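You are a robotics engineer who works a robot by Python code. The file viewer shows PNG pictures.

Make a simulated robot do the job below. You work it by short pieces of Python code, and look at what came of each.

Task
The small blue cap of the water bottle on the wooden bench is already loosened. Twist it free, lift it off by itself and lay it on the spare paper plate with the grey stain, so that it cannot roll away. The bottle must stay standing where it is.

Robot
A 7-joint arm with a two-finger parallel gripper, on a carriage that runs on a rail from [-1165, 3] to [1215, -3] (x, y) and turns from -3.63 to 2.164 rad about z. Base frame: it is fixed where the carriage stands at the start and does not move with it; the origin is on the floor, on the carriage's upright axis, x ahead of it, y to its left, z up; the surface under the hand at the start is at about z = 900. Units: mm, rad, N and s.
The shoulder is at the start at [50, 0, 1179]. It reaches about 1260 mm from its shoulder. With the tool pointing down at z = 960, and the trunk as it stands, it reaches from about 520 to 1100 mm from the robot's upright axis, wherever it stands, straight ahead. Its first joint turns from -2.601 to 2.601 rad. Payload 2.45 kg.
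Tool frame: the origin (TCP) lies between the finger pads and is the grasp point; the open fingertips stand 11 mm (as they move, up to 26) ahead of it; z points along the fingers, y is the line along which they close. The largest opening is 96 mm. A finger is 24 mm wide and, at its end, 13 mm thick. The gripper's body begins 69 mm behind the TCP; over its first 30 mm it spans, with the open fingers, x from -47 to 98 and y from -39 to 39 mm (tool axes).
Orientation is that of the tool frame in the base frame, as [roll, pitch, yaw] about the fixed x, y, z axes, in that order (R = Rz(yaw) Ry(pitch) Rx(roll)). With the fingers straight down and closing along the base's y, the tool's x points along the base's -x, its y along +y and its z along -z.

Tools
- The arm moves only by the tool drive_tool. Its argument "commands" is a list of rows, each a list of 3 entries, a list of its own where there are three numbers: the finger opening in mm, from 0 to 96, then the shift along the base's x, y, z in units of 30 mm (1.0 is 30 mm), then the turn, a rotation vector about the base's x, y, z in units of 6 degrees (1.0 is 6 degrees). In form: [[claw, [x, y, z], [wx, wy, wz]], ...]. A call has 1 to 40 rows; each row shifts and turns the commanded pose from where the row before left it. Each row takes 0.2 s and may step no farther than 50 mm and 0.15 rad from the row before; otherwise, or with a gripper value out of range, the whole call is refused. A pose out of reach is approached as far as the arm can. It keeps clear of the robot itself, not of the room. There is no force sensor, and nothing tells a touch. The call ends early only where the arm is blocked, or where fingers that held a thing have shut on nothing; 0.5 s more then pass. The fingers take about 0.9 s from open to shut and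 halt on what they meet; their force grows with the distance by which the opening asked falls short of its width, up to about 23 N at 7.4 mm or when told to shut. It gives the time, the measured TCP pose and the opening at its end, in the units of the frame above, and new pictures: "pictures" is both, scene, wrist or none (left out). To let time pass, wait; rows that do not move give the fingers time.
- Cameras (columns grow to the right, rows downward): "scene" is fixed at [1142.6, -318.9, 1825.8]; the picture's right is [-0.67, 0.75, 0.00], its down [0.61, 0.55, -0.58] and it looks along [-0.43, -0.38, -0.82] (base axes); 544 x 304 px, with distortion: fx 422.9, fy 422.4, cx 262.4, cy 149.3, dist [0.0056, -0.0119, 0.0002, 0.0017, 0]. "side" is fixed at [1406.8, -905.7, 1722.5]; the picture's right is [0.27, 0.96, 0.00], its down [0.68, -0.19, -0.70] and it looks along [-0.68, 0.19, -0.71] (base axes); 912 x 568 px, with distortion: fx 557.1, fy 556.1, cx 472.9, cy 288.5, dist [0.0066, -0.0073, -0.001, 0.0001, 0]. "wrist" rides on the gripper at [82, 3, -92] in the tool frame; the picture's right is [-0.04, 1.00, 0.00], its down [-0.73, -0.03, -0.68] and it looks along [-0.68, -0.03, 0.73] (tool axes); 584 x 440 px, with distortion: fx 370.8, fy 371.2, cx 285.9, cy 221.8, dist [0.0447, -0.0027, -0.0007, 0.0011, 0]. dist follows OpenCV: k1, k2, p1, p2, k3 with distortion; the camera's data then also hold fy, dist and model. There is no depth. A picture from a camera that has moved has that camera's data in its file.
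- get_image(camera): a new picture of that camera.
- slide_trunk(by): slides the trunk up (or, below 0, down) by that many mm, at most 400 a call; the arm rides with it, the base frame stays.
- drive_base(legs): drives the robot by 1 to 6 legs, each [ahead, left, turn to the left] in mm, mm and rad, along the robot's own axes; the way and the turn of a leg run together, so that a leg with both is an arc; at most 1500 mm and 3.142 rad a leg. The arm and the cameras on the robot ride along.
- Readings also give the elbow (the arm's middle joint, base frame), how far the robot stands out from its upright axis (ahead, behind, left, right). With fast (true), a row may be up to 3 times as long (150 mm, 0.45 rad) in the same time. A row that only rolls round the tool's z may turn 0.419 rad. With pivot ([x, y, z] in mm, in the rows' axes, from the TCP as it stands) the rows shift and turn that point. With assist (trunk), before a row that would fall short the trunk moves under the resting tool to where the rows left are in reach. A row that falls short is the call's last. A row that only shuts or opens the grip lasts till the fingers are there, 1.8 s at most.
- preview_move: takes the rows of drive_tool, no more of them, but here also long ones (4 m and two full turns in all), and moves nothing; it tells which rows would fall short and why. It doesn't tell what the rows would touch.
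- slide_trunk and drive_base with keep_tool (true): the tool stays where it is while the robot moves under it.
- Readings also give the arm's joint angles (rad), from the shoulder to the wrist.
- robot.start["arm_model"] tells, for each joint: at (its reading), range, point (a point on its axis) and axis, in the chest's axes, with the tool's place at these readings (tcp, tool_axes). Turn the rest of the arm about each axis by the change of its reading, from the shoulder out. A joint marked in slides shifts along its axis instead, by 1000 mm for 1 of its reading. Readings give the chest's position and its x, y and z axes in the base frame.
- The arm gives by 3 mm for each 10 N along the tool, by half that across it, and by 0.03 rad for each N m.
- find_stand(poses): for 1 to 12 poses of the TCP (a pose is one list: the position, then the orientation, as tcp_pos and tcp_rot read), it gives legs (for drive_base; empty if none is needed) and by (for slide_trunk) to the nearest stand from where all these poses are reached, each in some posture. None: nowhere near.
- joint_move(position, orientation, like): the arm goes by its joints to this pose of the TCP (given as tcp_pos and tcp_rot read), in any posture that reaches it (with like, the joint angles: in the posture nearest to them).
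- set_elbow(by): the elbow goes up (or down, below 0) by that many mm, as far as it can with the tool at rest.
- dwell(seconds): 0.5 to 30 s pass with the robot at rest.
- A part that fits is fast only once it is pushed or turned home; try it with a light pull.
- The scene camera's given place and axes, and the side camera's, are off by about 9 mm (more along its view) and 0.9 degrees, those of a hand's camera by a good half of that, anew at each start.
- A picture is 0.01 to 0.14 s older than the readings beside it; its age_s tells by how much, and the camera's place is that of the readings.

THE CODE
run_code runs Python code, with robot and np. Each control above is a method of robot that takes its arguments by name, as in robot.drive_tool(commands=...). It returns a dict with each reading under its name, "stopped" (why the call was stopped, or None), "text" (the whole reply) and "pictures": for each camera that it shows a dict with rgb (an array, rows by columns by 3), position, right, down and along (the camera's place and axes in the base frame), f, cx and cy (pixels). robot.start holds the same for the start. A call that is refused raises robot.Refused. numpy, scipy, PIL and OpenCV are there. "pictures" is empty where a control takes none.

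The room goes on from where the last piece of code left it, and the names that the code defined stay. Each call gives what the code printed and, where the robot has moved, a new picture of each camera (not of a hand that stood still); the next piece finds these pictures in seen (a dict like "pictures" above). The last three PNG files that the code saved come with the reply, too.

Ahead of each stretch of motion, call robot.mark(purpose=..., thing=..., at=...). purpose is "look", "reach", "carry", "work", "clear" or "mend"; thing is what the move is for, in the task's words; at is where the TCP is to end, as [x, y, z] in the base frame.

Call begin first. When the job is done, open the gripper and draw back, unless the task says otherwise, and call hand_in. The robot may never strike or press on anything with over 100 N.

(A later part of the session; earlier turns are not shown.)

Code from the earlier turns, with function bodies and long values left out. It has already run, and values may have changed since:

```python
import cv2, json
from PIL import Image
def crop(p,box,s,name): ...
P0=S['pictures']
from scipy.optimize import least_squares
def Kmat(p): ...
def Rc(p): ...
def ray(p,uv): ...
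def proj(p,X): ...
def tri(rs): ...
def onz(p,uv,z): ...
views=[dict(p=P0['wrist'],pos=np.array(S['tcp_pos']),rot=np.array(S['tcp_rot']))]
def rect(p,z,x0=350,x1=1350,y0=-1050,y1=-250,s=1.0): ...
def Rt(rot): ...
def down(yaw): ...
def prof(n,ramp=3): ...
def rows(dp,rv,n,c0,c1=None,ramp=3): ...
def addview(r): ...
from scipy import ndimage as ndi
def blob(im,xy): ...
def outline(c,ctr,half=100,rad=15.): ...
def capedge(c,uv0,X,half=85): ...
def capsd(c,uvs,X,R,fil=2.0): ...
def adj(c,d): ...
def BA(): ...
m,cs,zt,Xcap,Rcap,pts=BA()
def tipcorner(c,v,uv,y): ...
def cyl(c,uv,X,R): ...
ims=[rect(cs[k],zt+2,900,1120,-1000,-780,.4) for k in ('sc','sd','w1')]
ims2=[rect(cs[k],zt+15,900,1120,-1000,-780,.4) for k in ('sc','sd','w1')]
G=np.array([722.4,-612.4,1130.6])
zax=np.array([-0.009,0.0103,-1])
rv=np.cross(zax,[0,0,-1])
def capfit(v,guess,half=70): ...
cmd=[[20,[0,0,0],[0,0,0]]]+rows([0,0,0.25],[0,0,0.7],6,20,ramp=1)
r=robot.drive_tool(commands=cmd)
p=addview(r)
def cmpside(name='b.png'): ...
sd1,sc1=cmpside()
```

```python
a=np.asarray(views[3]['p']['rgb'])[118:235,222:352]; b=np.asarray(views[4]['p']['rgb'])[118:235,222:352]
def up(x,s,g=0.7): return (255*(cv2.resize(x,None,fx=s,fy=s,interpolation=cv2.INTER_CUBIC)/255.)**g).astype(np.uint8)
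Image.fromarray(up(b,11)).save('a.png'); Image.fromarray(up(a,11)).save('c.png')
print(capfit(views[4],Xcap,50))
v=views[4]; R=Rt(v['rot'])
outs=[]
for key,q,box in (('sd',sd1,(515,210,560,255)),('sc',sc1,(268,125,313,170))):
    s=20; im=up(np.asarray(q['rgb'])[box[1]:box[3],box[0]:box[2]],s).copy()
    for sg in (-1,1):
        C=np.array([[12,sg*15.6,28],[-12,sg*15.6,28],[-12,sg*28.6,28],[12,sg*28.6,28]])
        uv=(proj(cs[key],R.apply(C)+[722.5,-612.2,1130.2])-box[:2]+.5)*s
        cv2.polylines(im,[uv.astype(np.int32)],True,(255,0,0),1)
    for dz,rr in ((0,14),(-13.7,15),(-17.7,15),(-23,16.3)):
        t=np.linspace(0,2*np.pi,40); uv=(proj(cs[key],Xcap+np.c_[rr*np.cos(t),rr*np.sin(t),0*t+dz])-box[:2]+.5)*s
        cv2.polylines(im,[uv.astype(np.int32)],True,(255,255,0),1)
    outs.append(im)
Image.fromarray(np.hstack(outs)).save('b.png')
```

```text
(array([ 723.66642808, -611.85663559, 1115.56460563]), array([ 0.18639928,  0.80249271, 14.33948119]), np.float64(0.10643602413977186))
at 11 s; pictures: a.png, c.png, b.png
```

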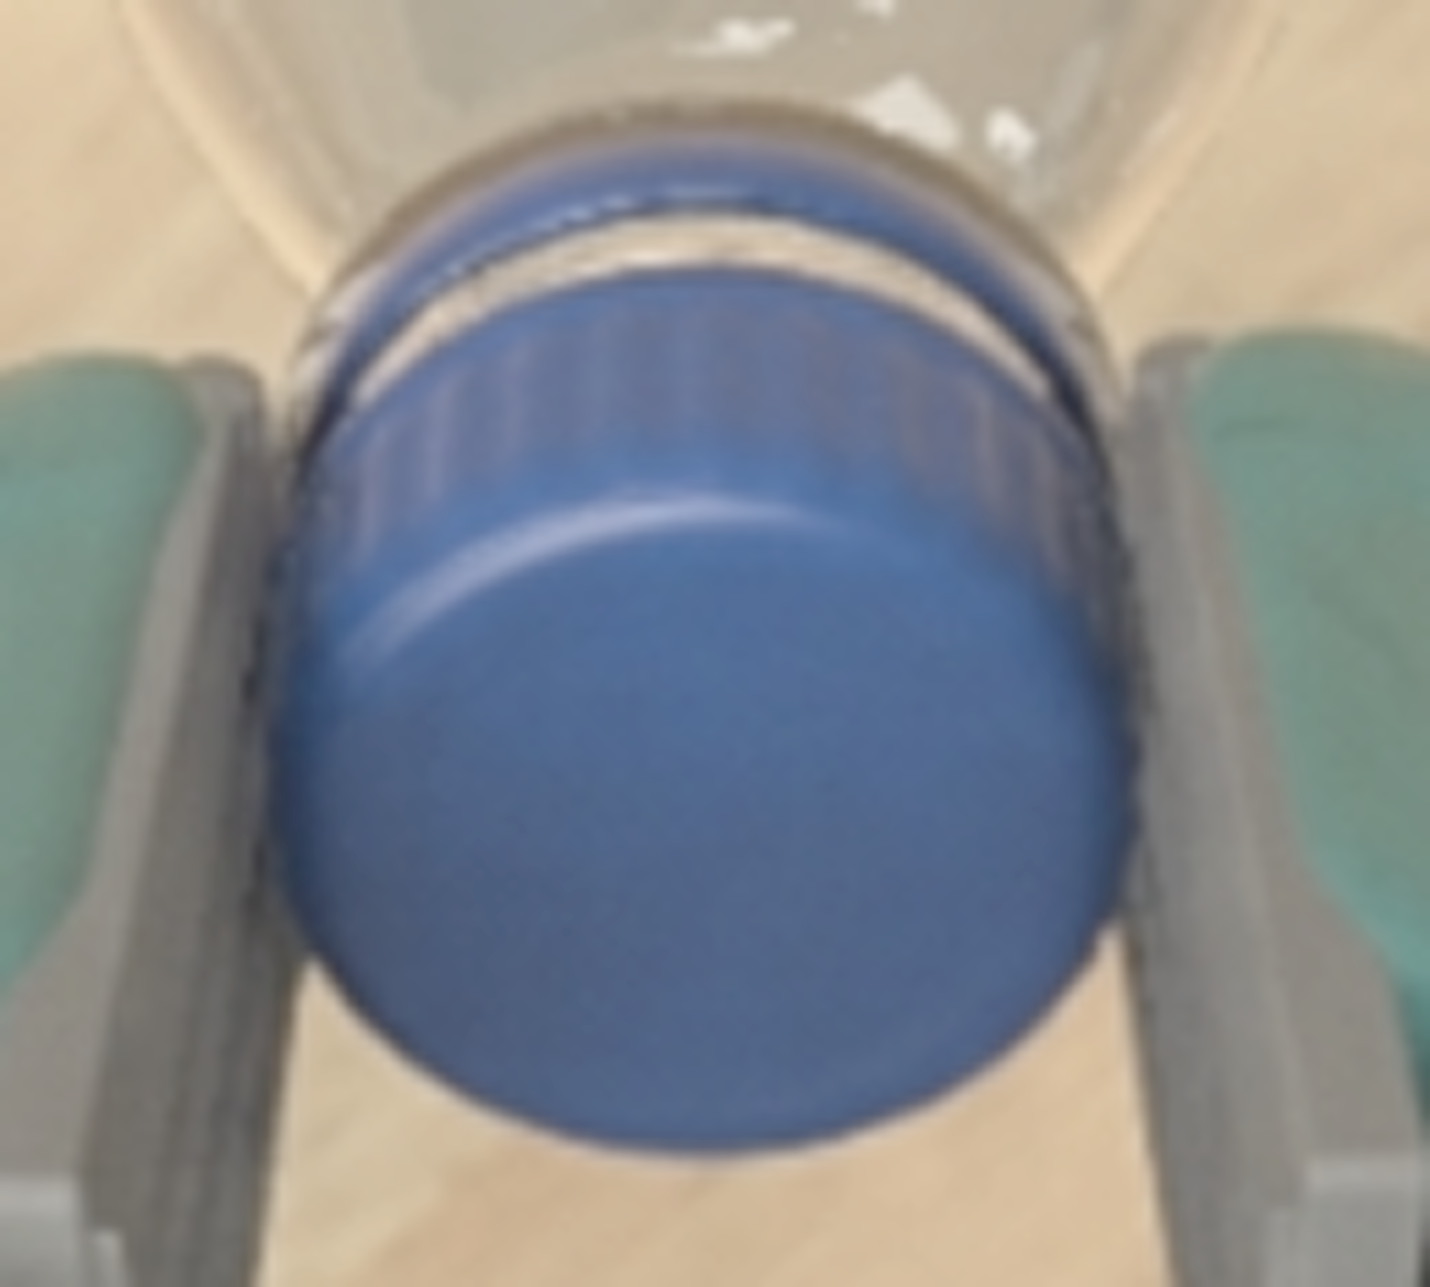

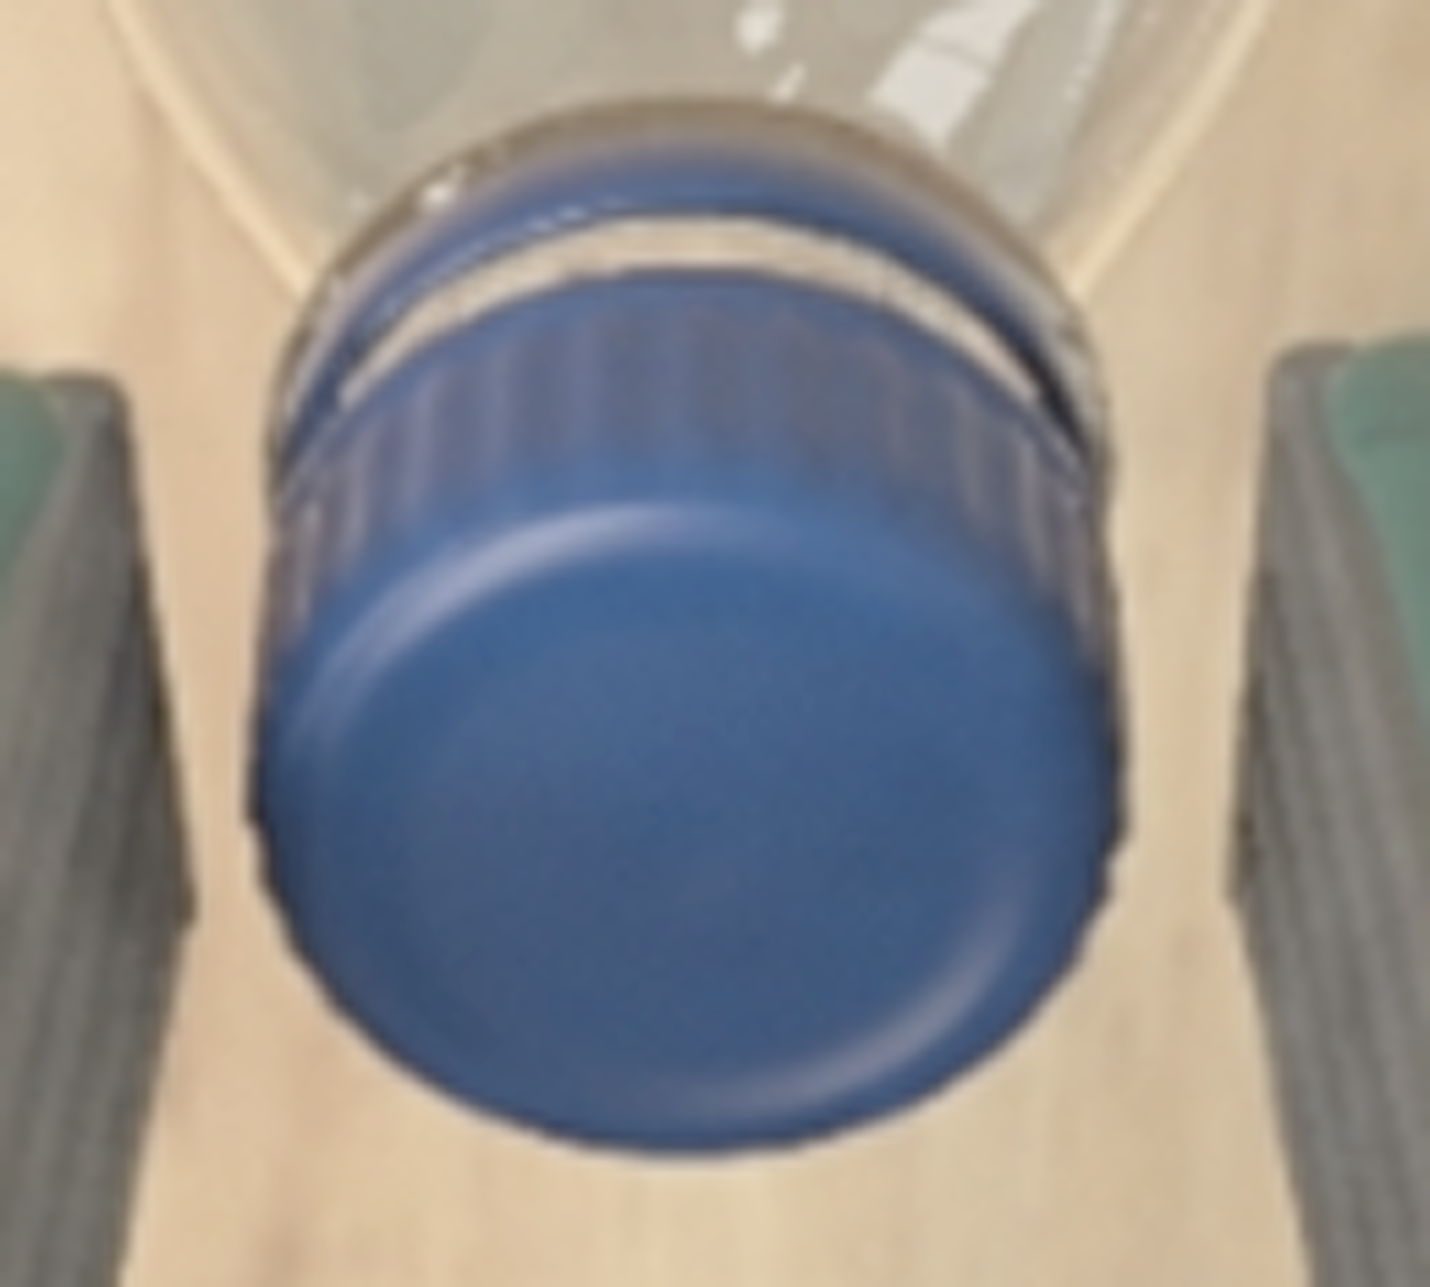

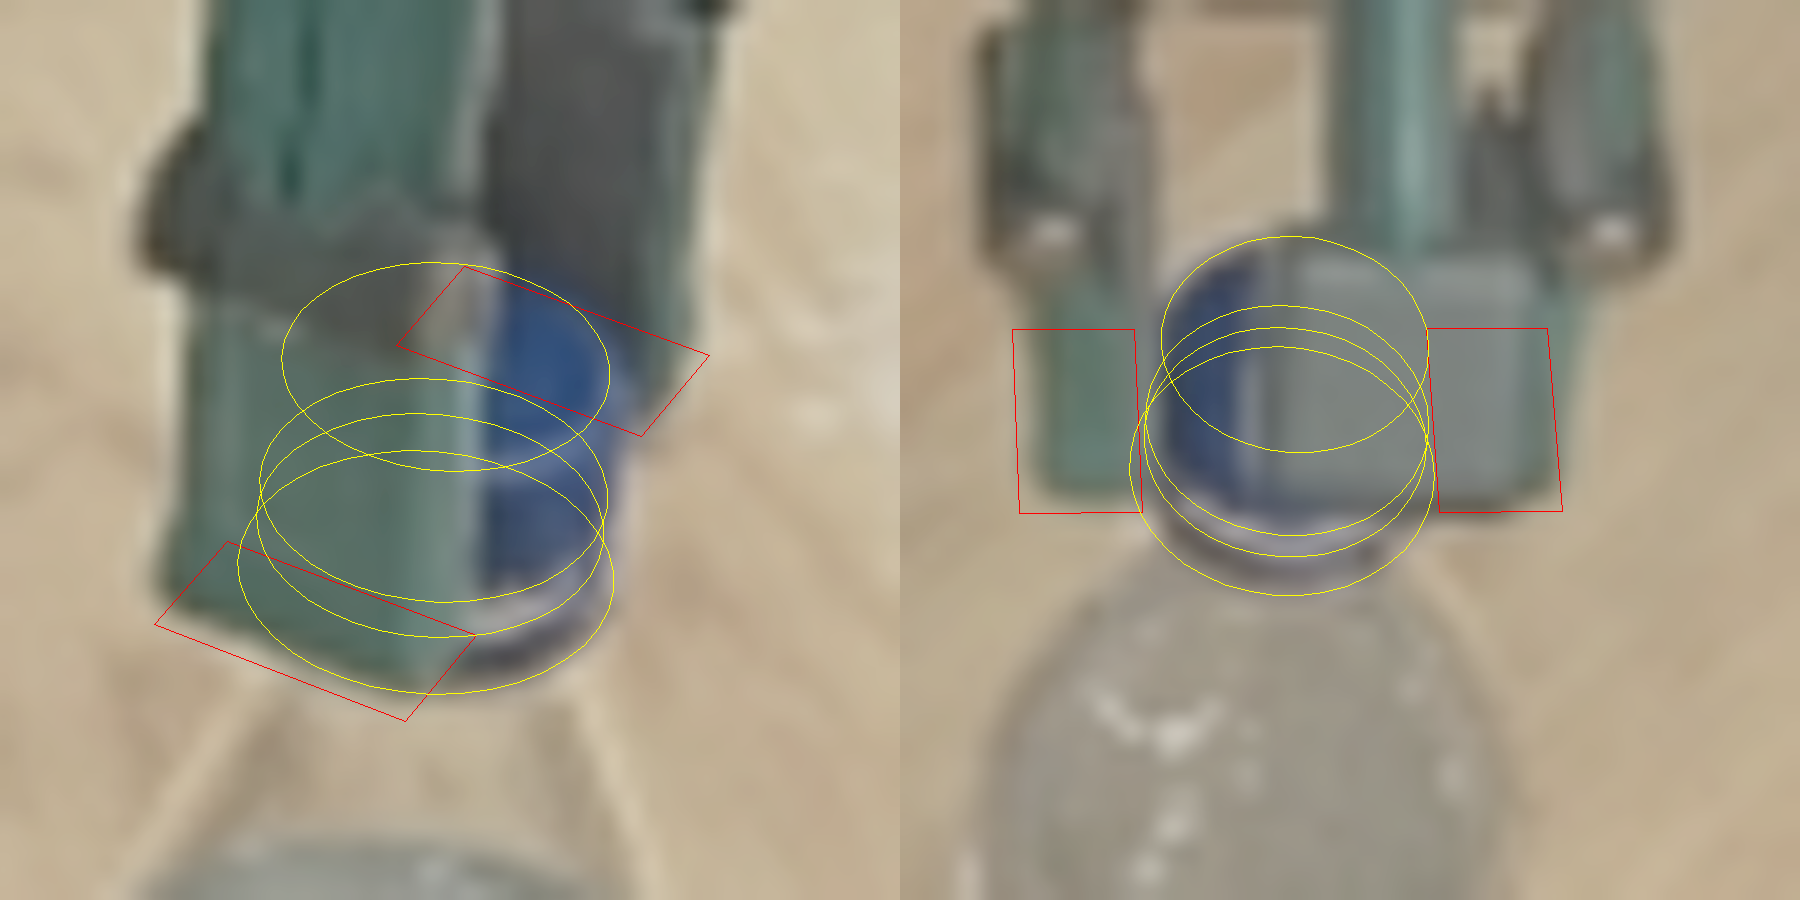

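```python
def unwrap(q,key,R=31.5,z0=935,z1=1030):
    c=cs[key]; a0=np.arctan2(*(c['position']-Xcap)[[1,0]]); A,Z=np.meshgrid(a0+np.radians(np.arange(-75,75,.25)),np.arange(z1,z0,-.25))
    uv=proj(c,np.c_[Xcap[0]+R*np.cos(A.ravel()),Xcap[1]+R*np.sin(A.ravel()),Z.ravel()]).astype(np.float32)
    return cv2.remap(np.asarray(q['rgb']),uv[:,0].reshape(A.shape),uv[:,1].reshape(A.shape),cv2.INTER_CUBIC)
def ang(uv):
    d=cyl(cs['sd'],uv,Xcap,31.5); return np.degrees(np.arctan2(d[1],d[0]))
print('bottle turned',ang((500+290/7-.5,205+652/7-.5))-ang((500+218/7-.5,205+665/7-.5)))
robot.mark(purpose="mend",thing="water bottle",at=G.tolist())
r=robot.drive_tool(commands=rows([0,0,0],[0,0,-0.7],6,20,ramp=1)); print(r['text'])
p=addview(r); crop(p,(190,0,390,290),4,'a.png')
sd2,sc2=cmpside()
Image.fromarray(np.vstack([unwrap(q,'sd') for q in (P0['side'],sd1,sd2)])).save('c.png')
```

```text
bottle turned 37.114113681838546
time_s: 12.6
tcp_pos: [722.9, -611.5, 1129.5]
tcp_rot: [3.141, -0.002, 0.04]
width: 31.3
joint angles: [0.915, 1.784, 0.164, 0.164, 0.0, -1.782, 2.187]
elbow: [661.8, -533.7, 1324.5]
joints allow a turn about the tool's z of: [0.698, -5.061]
trunk travel left (down, up): [-684.0, 26.0]
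robot x, y, heading: [202.7, 3.5, -0.002]
stands out: [1223.0, 1577.0, 290.0, 663.0]
chest position: [202.1, -0.0, 1178.3]
chest axes: [[1.0, -0.0014, 0.0], [0.0014, 1.0, 0.0], [0.0, 0.0, 1.0]]
at 13 s; pictures: scene, wrist, side, a.png, b.png, c.png
```

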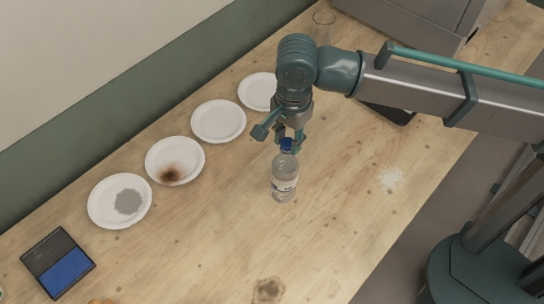

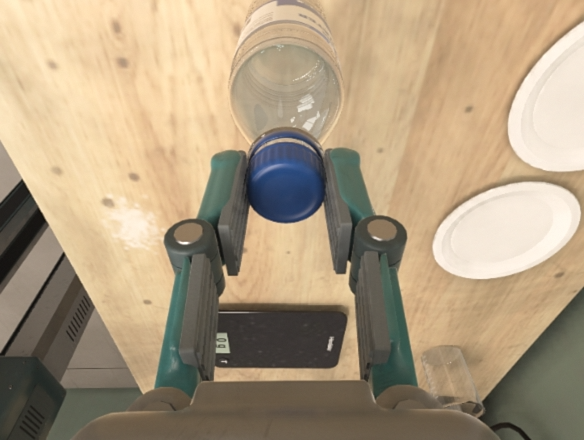

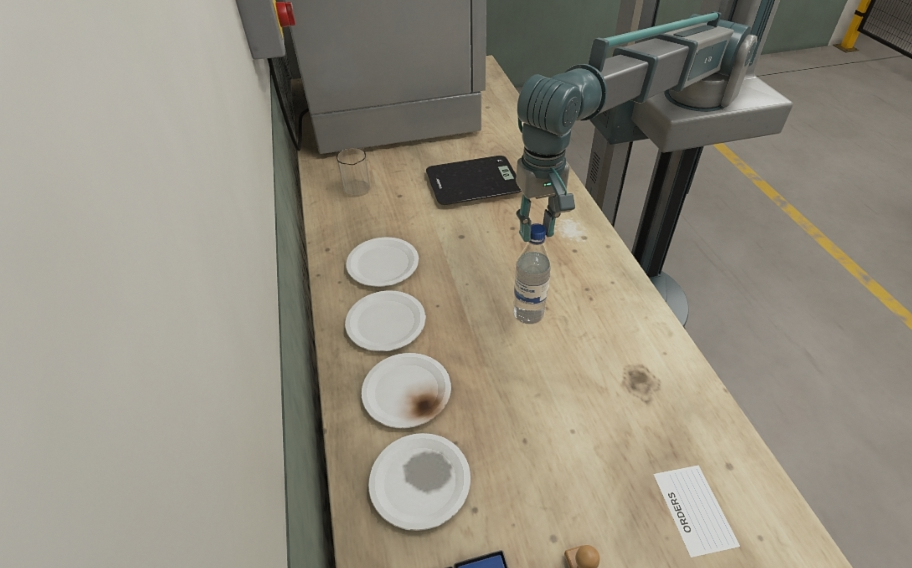

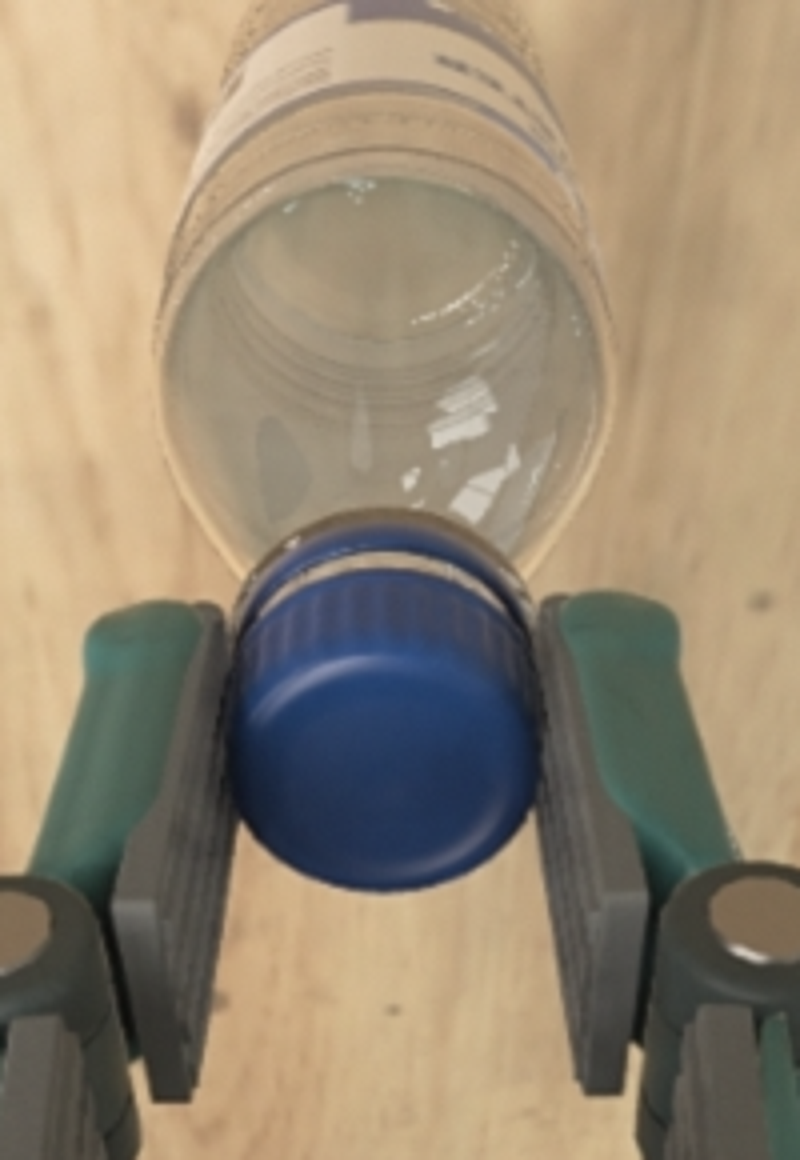

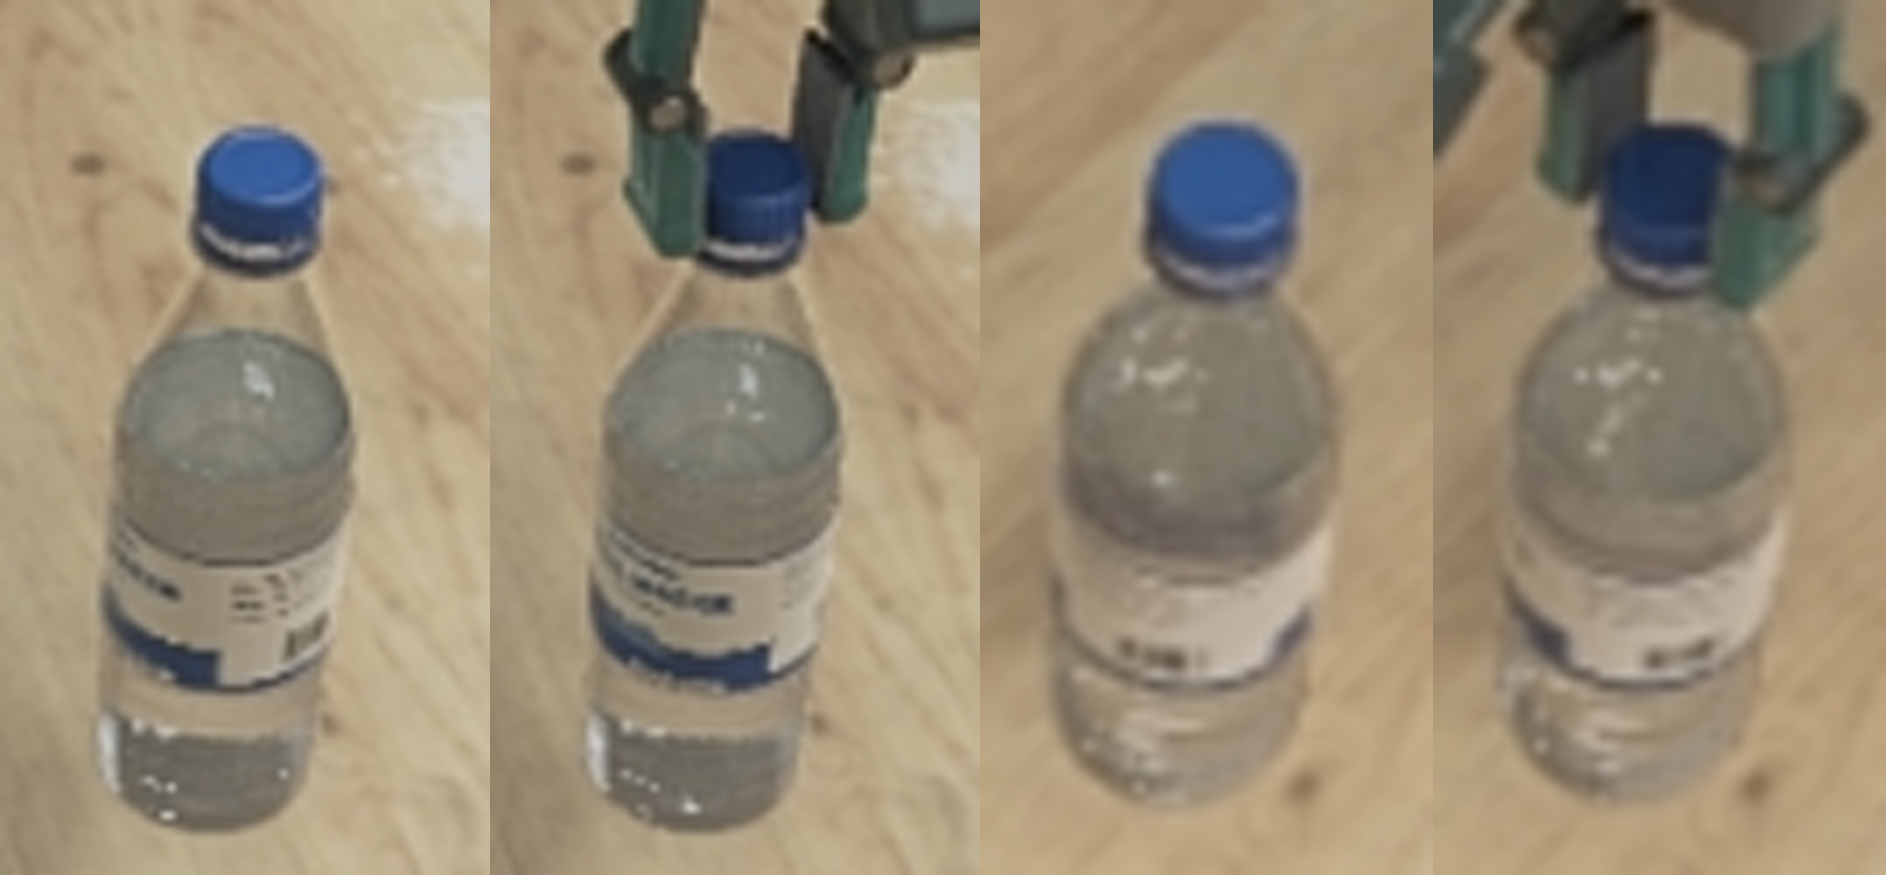

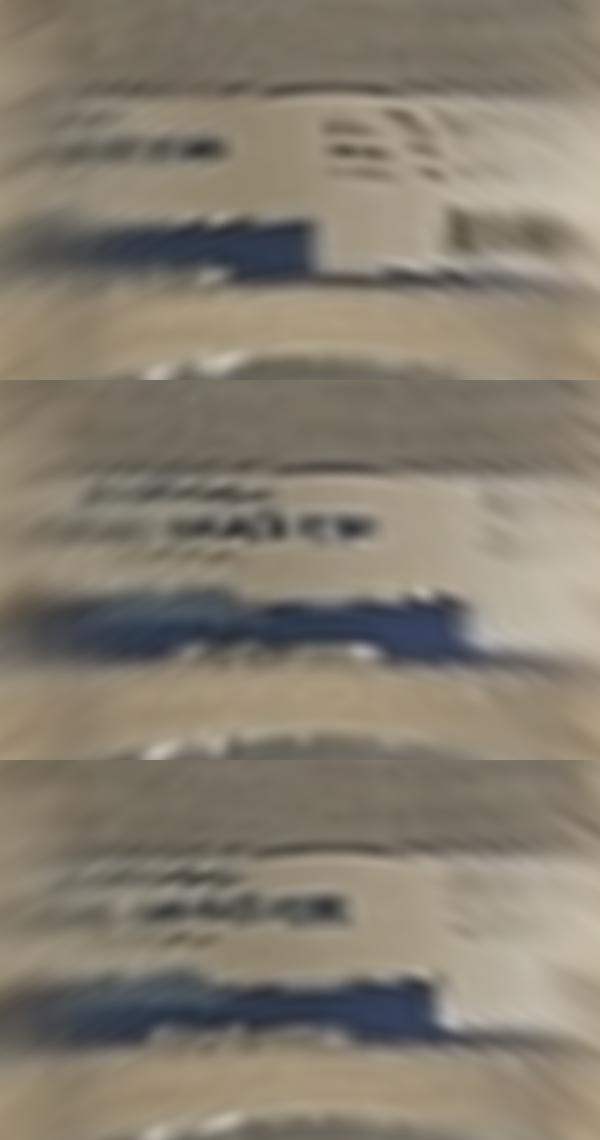

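```python
robot.mark(purpose="mend",thing="water bottle",at=(G+[0,0,1.7]).tolist())
r=robot.drive_tool(commands=[[20,[0,0,1.5/30],[0,0,0]]]+rows([0,0,0],[0,0,-0.6],6,20,ramp=2)); print(r['text'])
p=addview(r); crop(p,(190,0,390,290),4,'a.png')
sd3,sc3=cmpside()
Image.fromarray(np.vstack([unwrap(q,'sd') for q in (P0['side'],sd2,sd3)])).save('c.png')
def gap(v):
    im=np.asarray(v['p']['rgb']).astype(float)[105:235,282:291]; s=im[...,0].mean(1); t=np.arange(0,129,.05)
    d=ndi.gaussian_filter1d(ndi.map_coordinates(s,[t],order=3),8,order=1)*20
    from scipy.signal import find_peaks
    i,_=find_peaks(np.abs(d),height=12); return [(round(105+t[k],2),int(d[k])) for k in i]
for v in views[3:]: print([(float(a),b) for a,b in gap(v)])
```

```text
time_s: 14.6
tcp_pos: [721.5, -611.8, 1129.4]
tcp_rot: [3.141, 0.002, -0.558]
width: 31.3
joint angles: [0.915, 1.784, 0.164, 0.164, 0.0, -1.785, 2.784]
elbow: [661.8, -533.7, 1324.5]
joints allow a turn about the tool's z of: [0.175, -5.76]
trunk travel left (down, up): [-684.0, 26.0]
robot x, y, heading: [202.7, 3.5, -0.002]
stands out: [1223.0, 1577.0, 290.0, 682.0]
chest position: [202.3, -0.2, 1178.3]
chest axes: [[1.0, -0.0014, -0.0002], [0.0014, 1.0, 0.0002], [0.0002, -0.0002, 1.0]]
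[(126.35, -27), (131.15, -16), (137.45, 72), (141.65, -78), (222.7, 80)]
[(119.65, 16), (122.5, -19), (126.55, -24), (131.2, -17), (137.35, 64), (141.55, -70), (162.75, 23), (164.95, -27), (222.65, 59)]
[(126.4, -25), (131.15, -15), (137.5, 76), (141.55, -65), (163.25, 13), (222.65, 79)]
[(126.45, -41), (131.3, -17), (137.35, 102), (139.1, -17), (141.45, -62), (168.1, -14), (214.55, 15), (219.85, -19), (222.65, 72)]
at 15 s; pictures: scene, wrist, side, a.png, b.png, c.png
```

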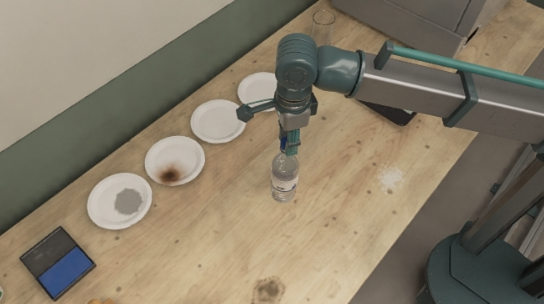

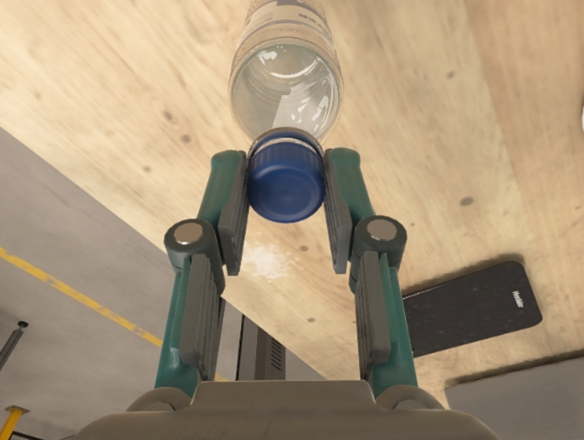

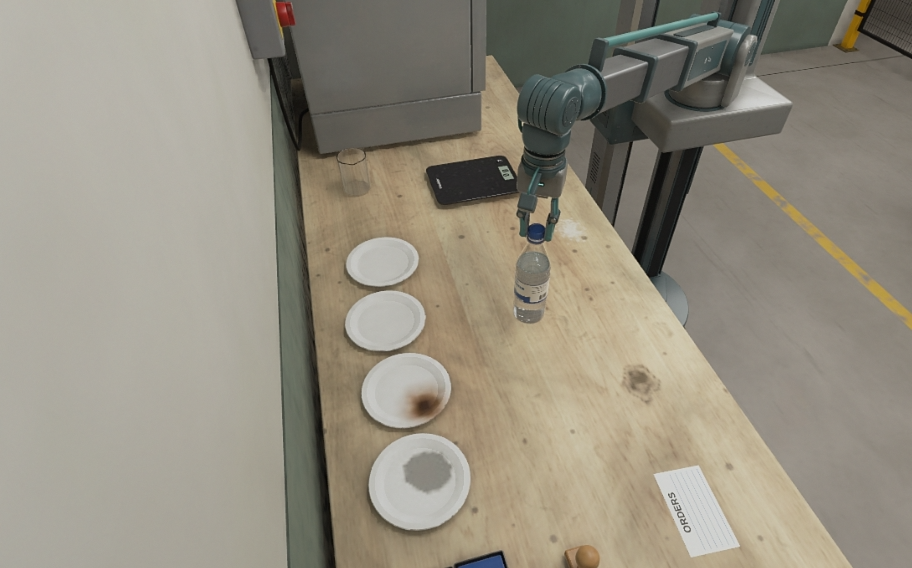

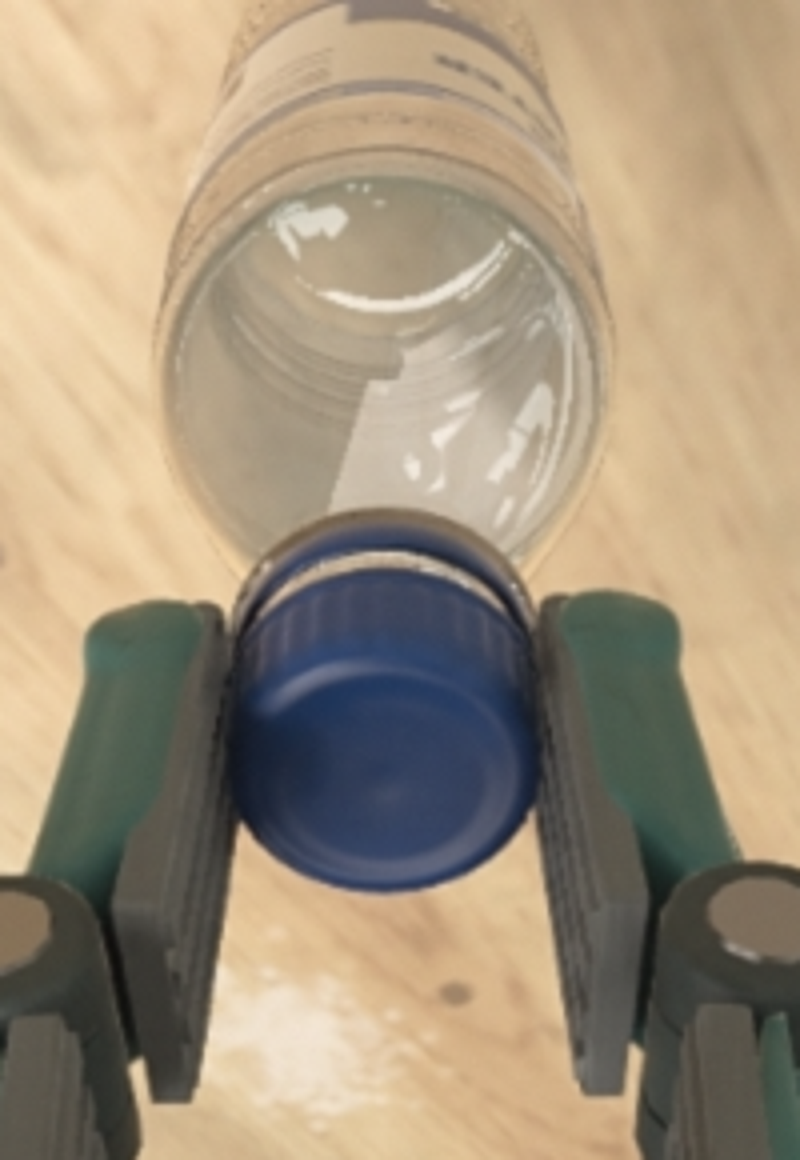

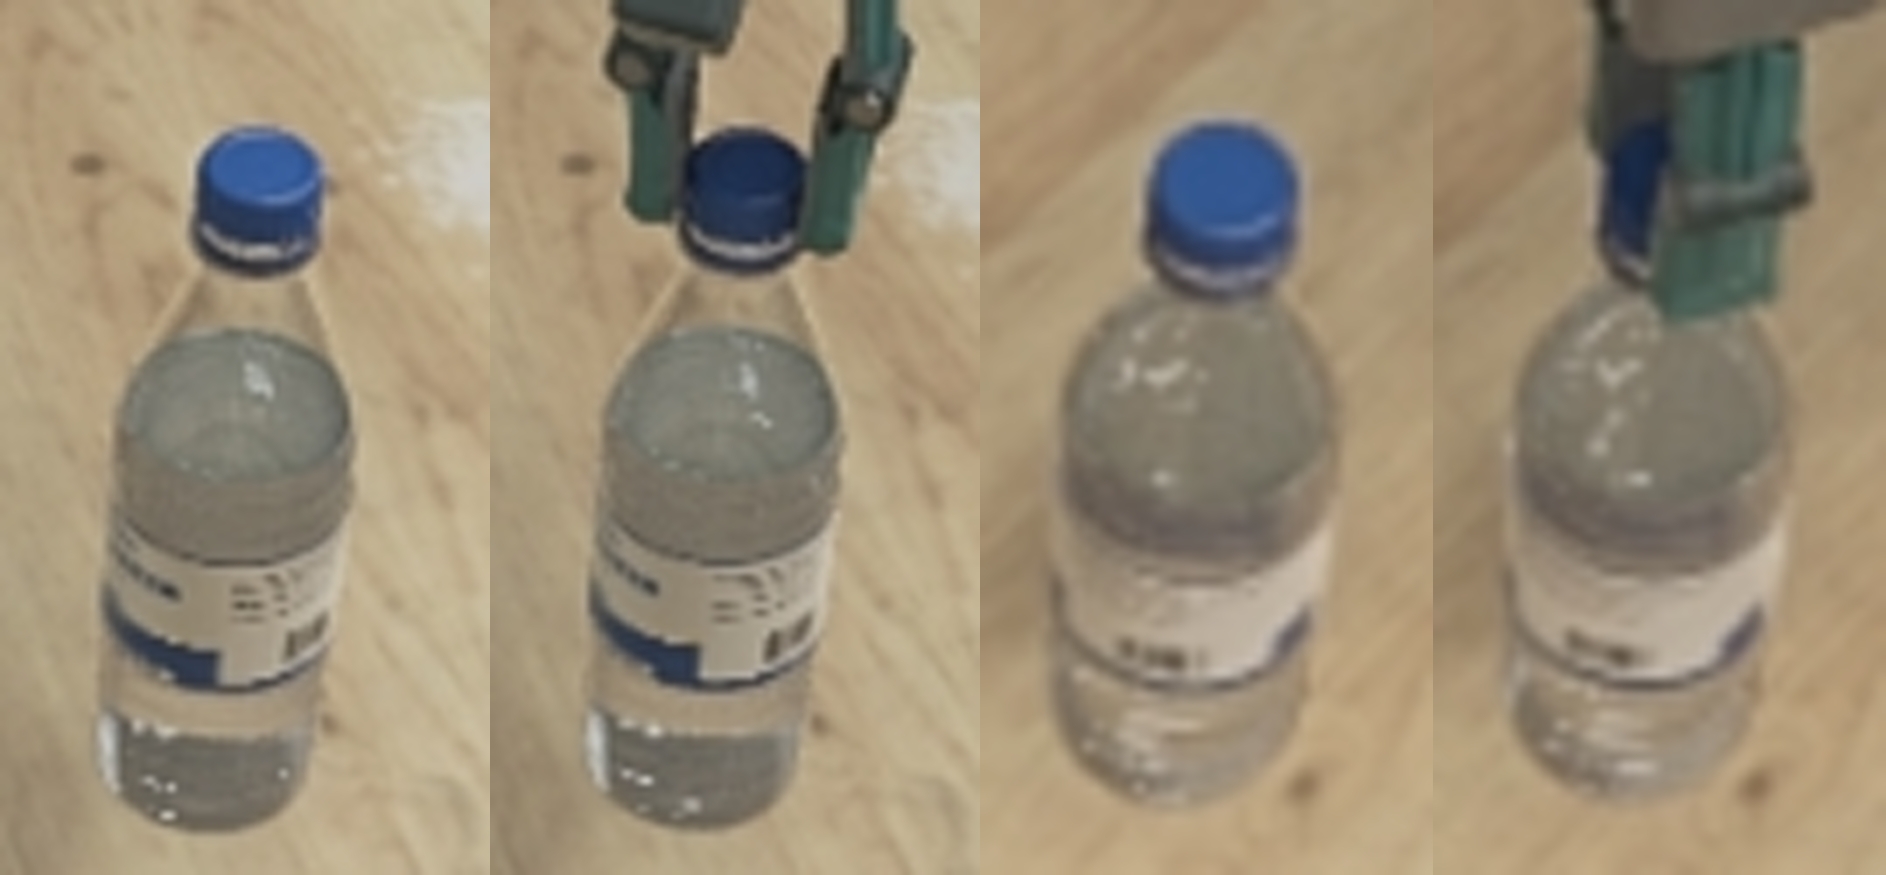

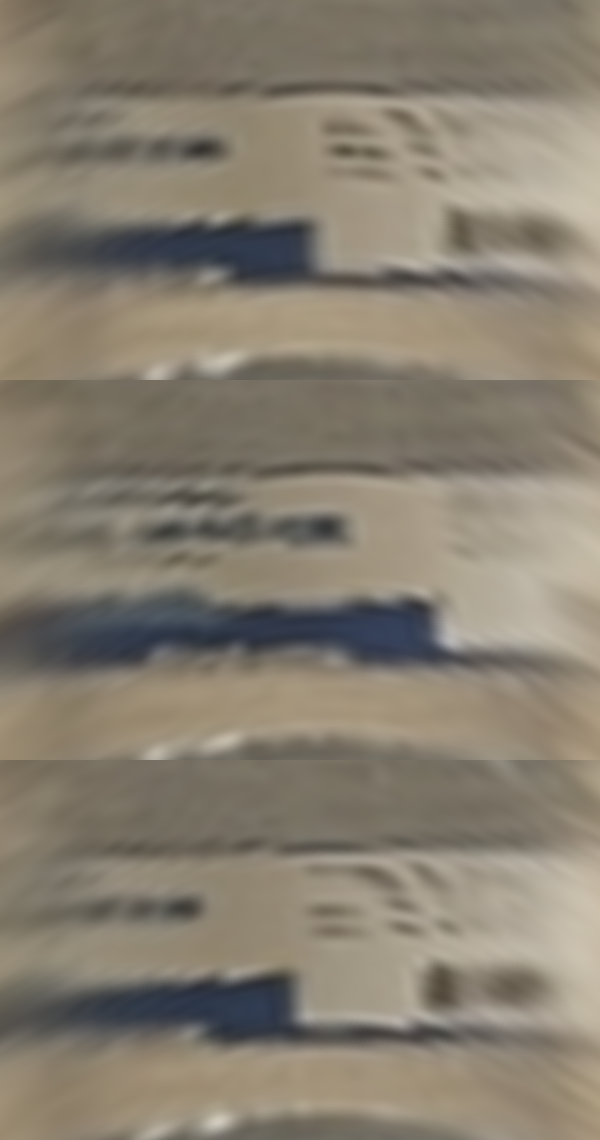

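```python
robot.mark(purpose="work",thing="blue cap of the water bottle",at=(G+[0,0,-2.5]).tolist())
r=robot.drive_tool(commands=rows([0,0,-4.25],[0,0,0],2,20)+rows([0,0,0],[0,0,1.0],8,20,ramp=1)); print(r['text'])
p=addview(r); crop(p,(190,0,390,290),4,'a.png')
sd4,sc4=cmpside()
Image.fromarray(np.vstack([unwrap(q,'sd') for q in (P0['side'],sd3,sd4)])).save('c.png')
for v in views[-2:]: print([(float(a),b) for a,b in gap(v)])
```

```text
time_s: 17.0
tcp_pos: [721.4, -611.7, 1129.6]
tcp_rot: [3.136, -0.005, 0.441]
width: 31.3
joint angles: [0.915, 1.784, 0.164, 0.164, 0.002, -1.778, 1.787]
elbow: [661.8, -533.7, 1324.5]
joints allow a turn about the tool's z of: [1.222, -4.712]
trunk travel left (down, up): [-684.0, 26.0]
robot x, y, heading: [202.7, 3.5, -0.002]
stands out: [1223.0, 1577.0, 291.0, 662.0]
chest position: [201.9, 0.3, 1178.3]
chest axes: [[1.0, -0.0014, 0.0002], [0.0014, 1.0, -0.0003], [-0.0002, 0.0003, 1.0]]
[(126.45, -41), (131.3, -17), (137.35, 102), (139.1, -17), (141.45, -62), (168.1, -14), (214.55, 15), (219.85, -19), (222.65, 72)]
[(126.55, -33), (131.45, -17), (137.5, 78), (141.55, -76), (163.1, 25), (165.15, -21), (222.7, 73)]
at 17 s; pictures: scene, wrist, side, a.png, b.png, c.png
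```

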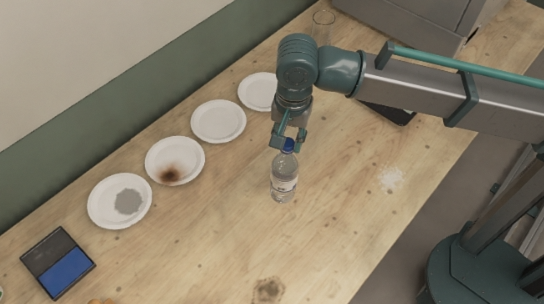

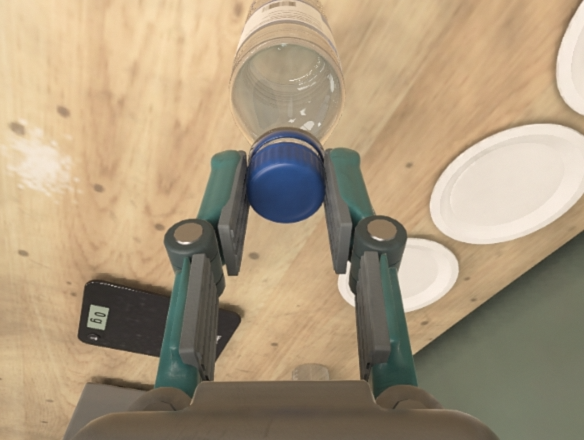

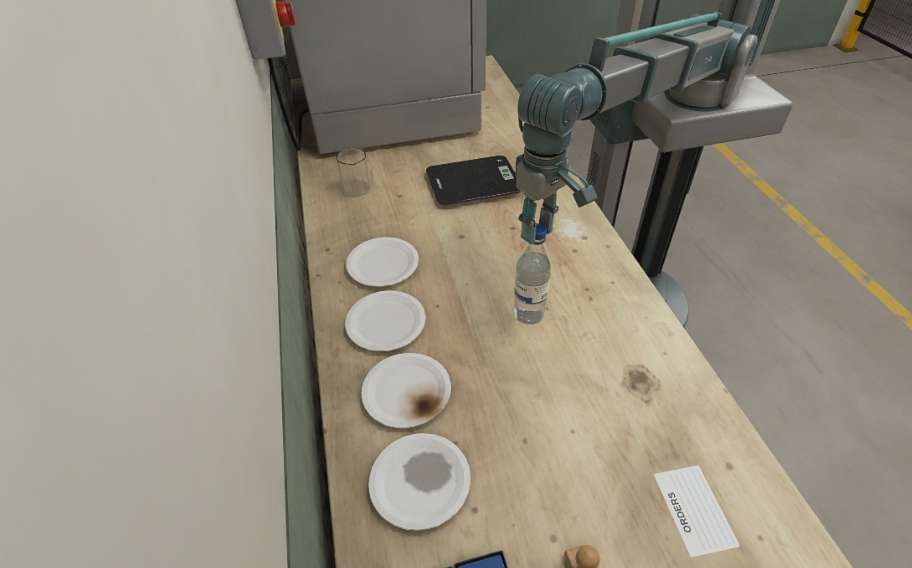

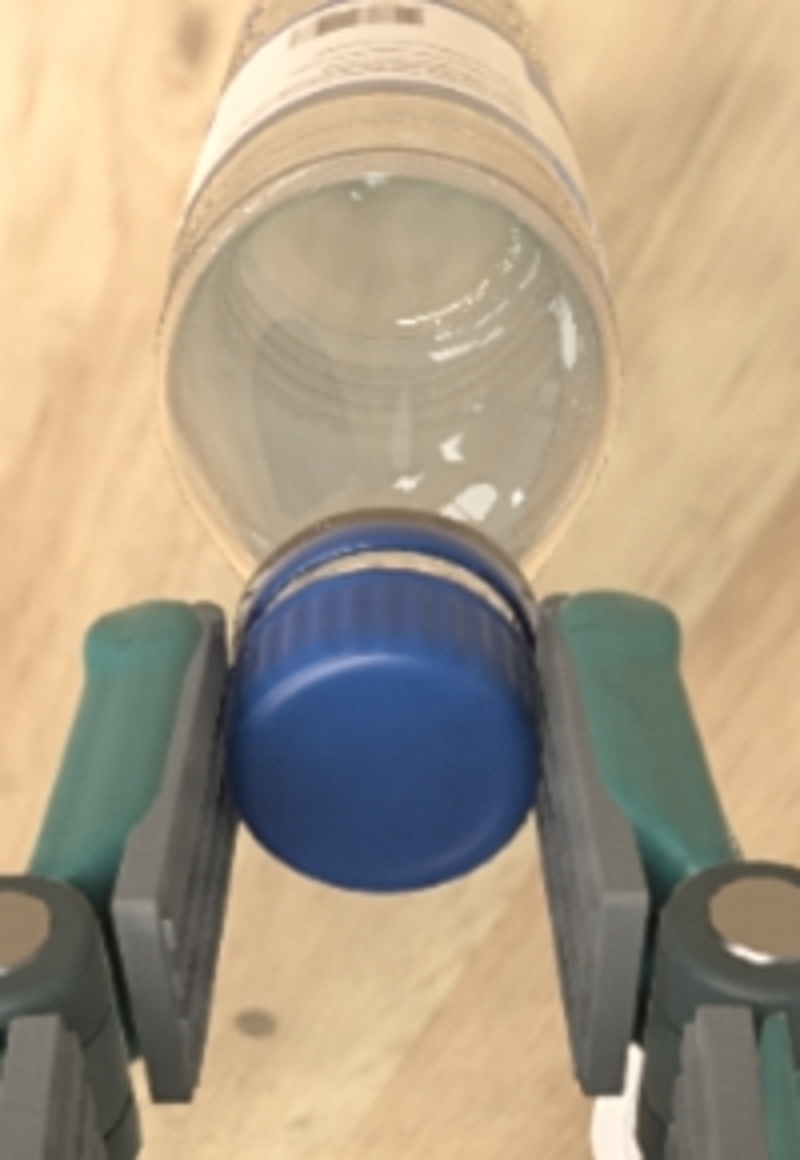

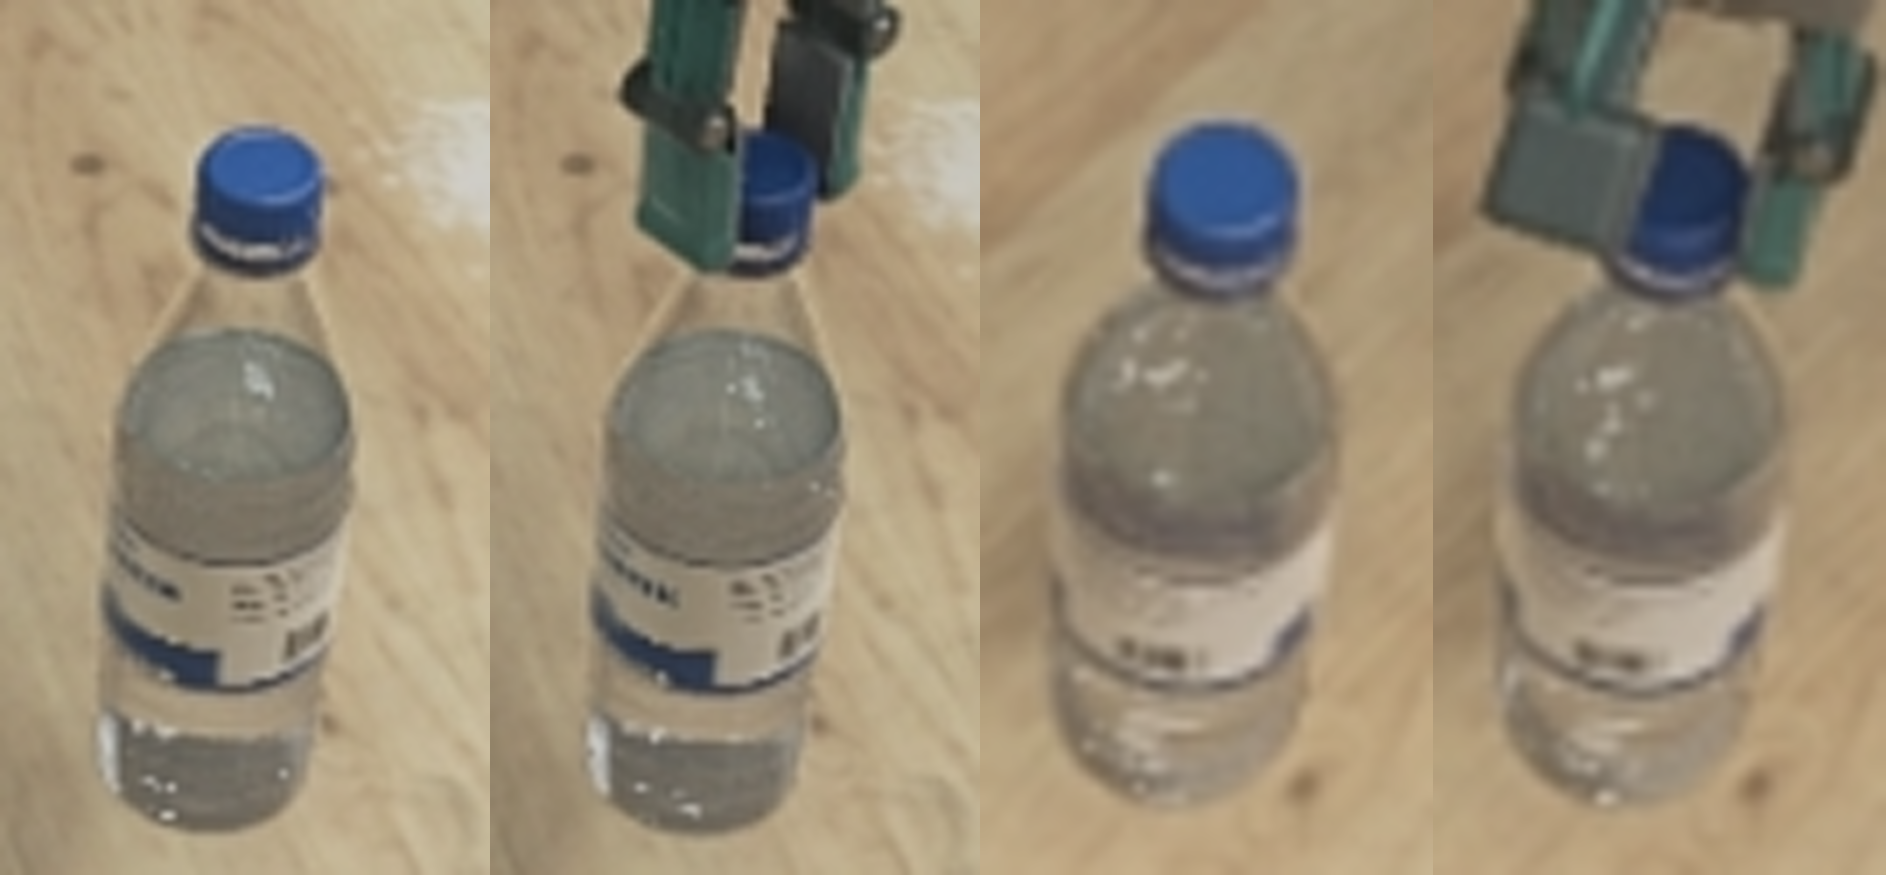

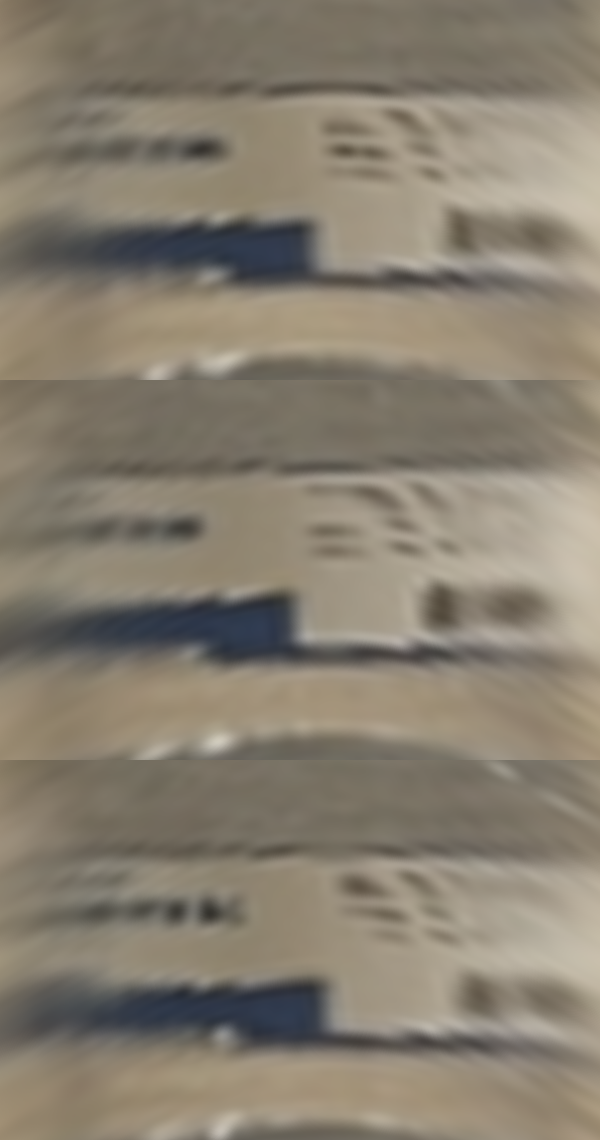

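```python
ims=[up(np.asarray(v['p']['rgb'])[118:185,236:336],9) for v in views[4:8]]
Image.fromarray(np.vstack([np.hstack(ims[:2]),np.hstack(ims[2:])])).save('a.png')
```

```text
at 17 s; pictures: a.png
```

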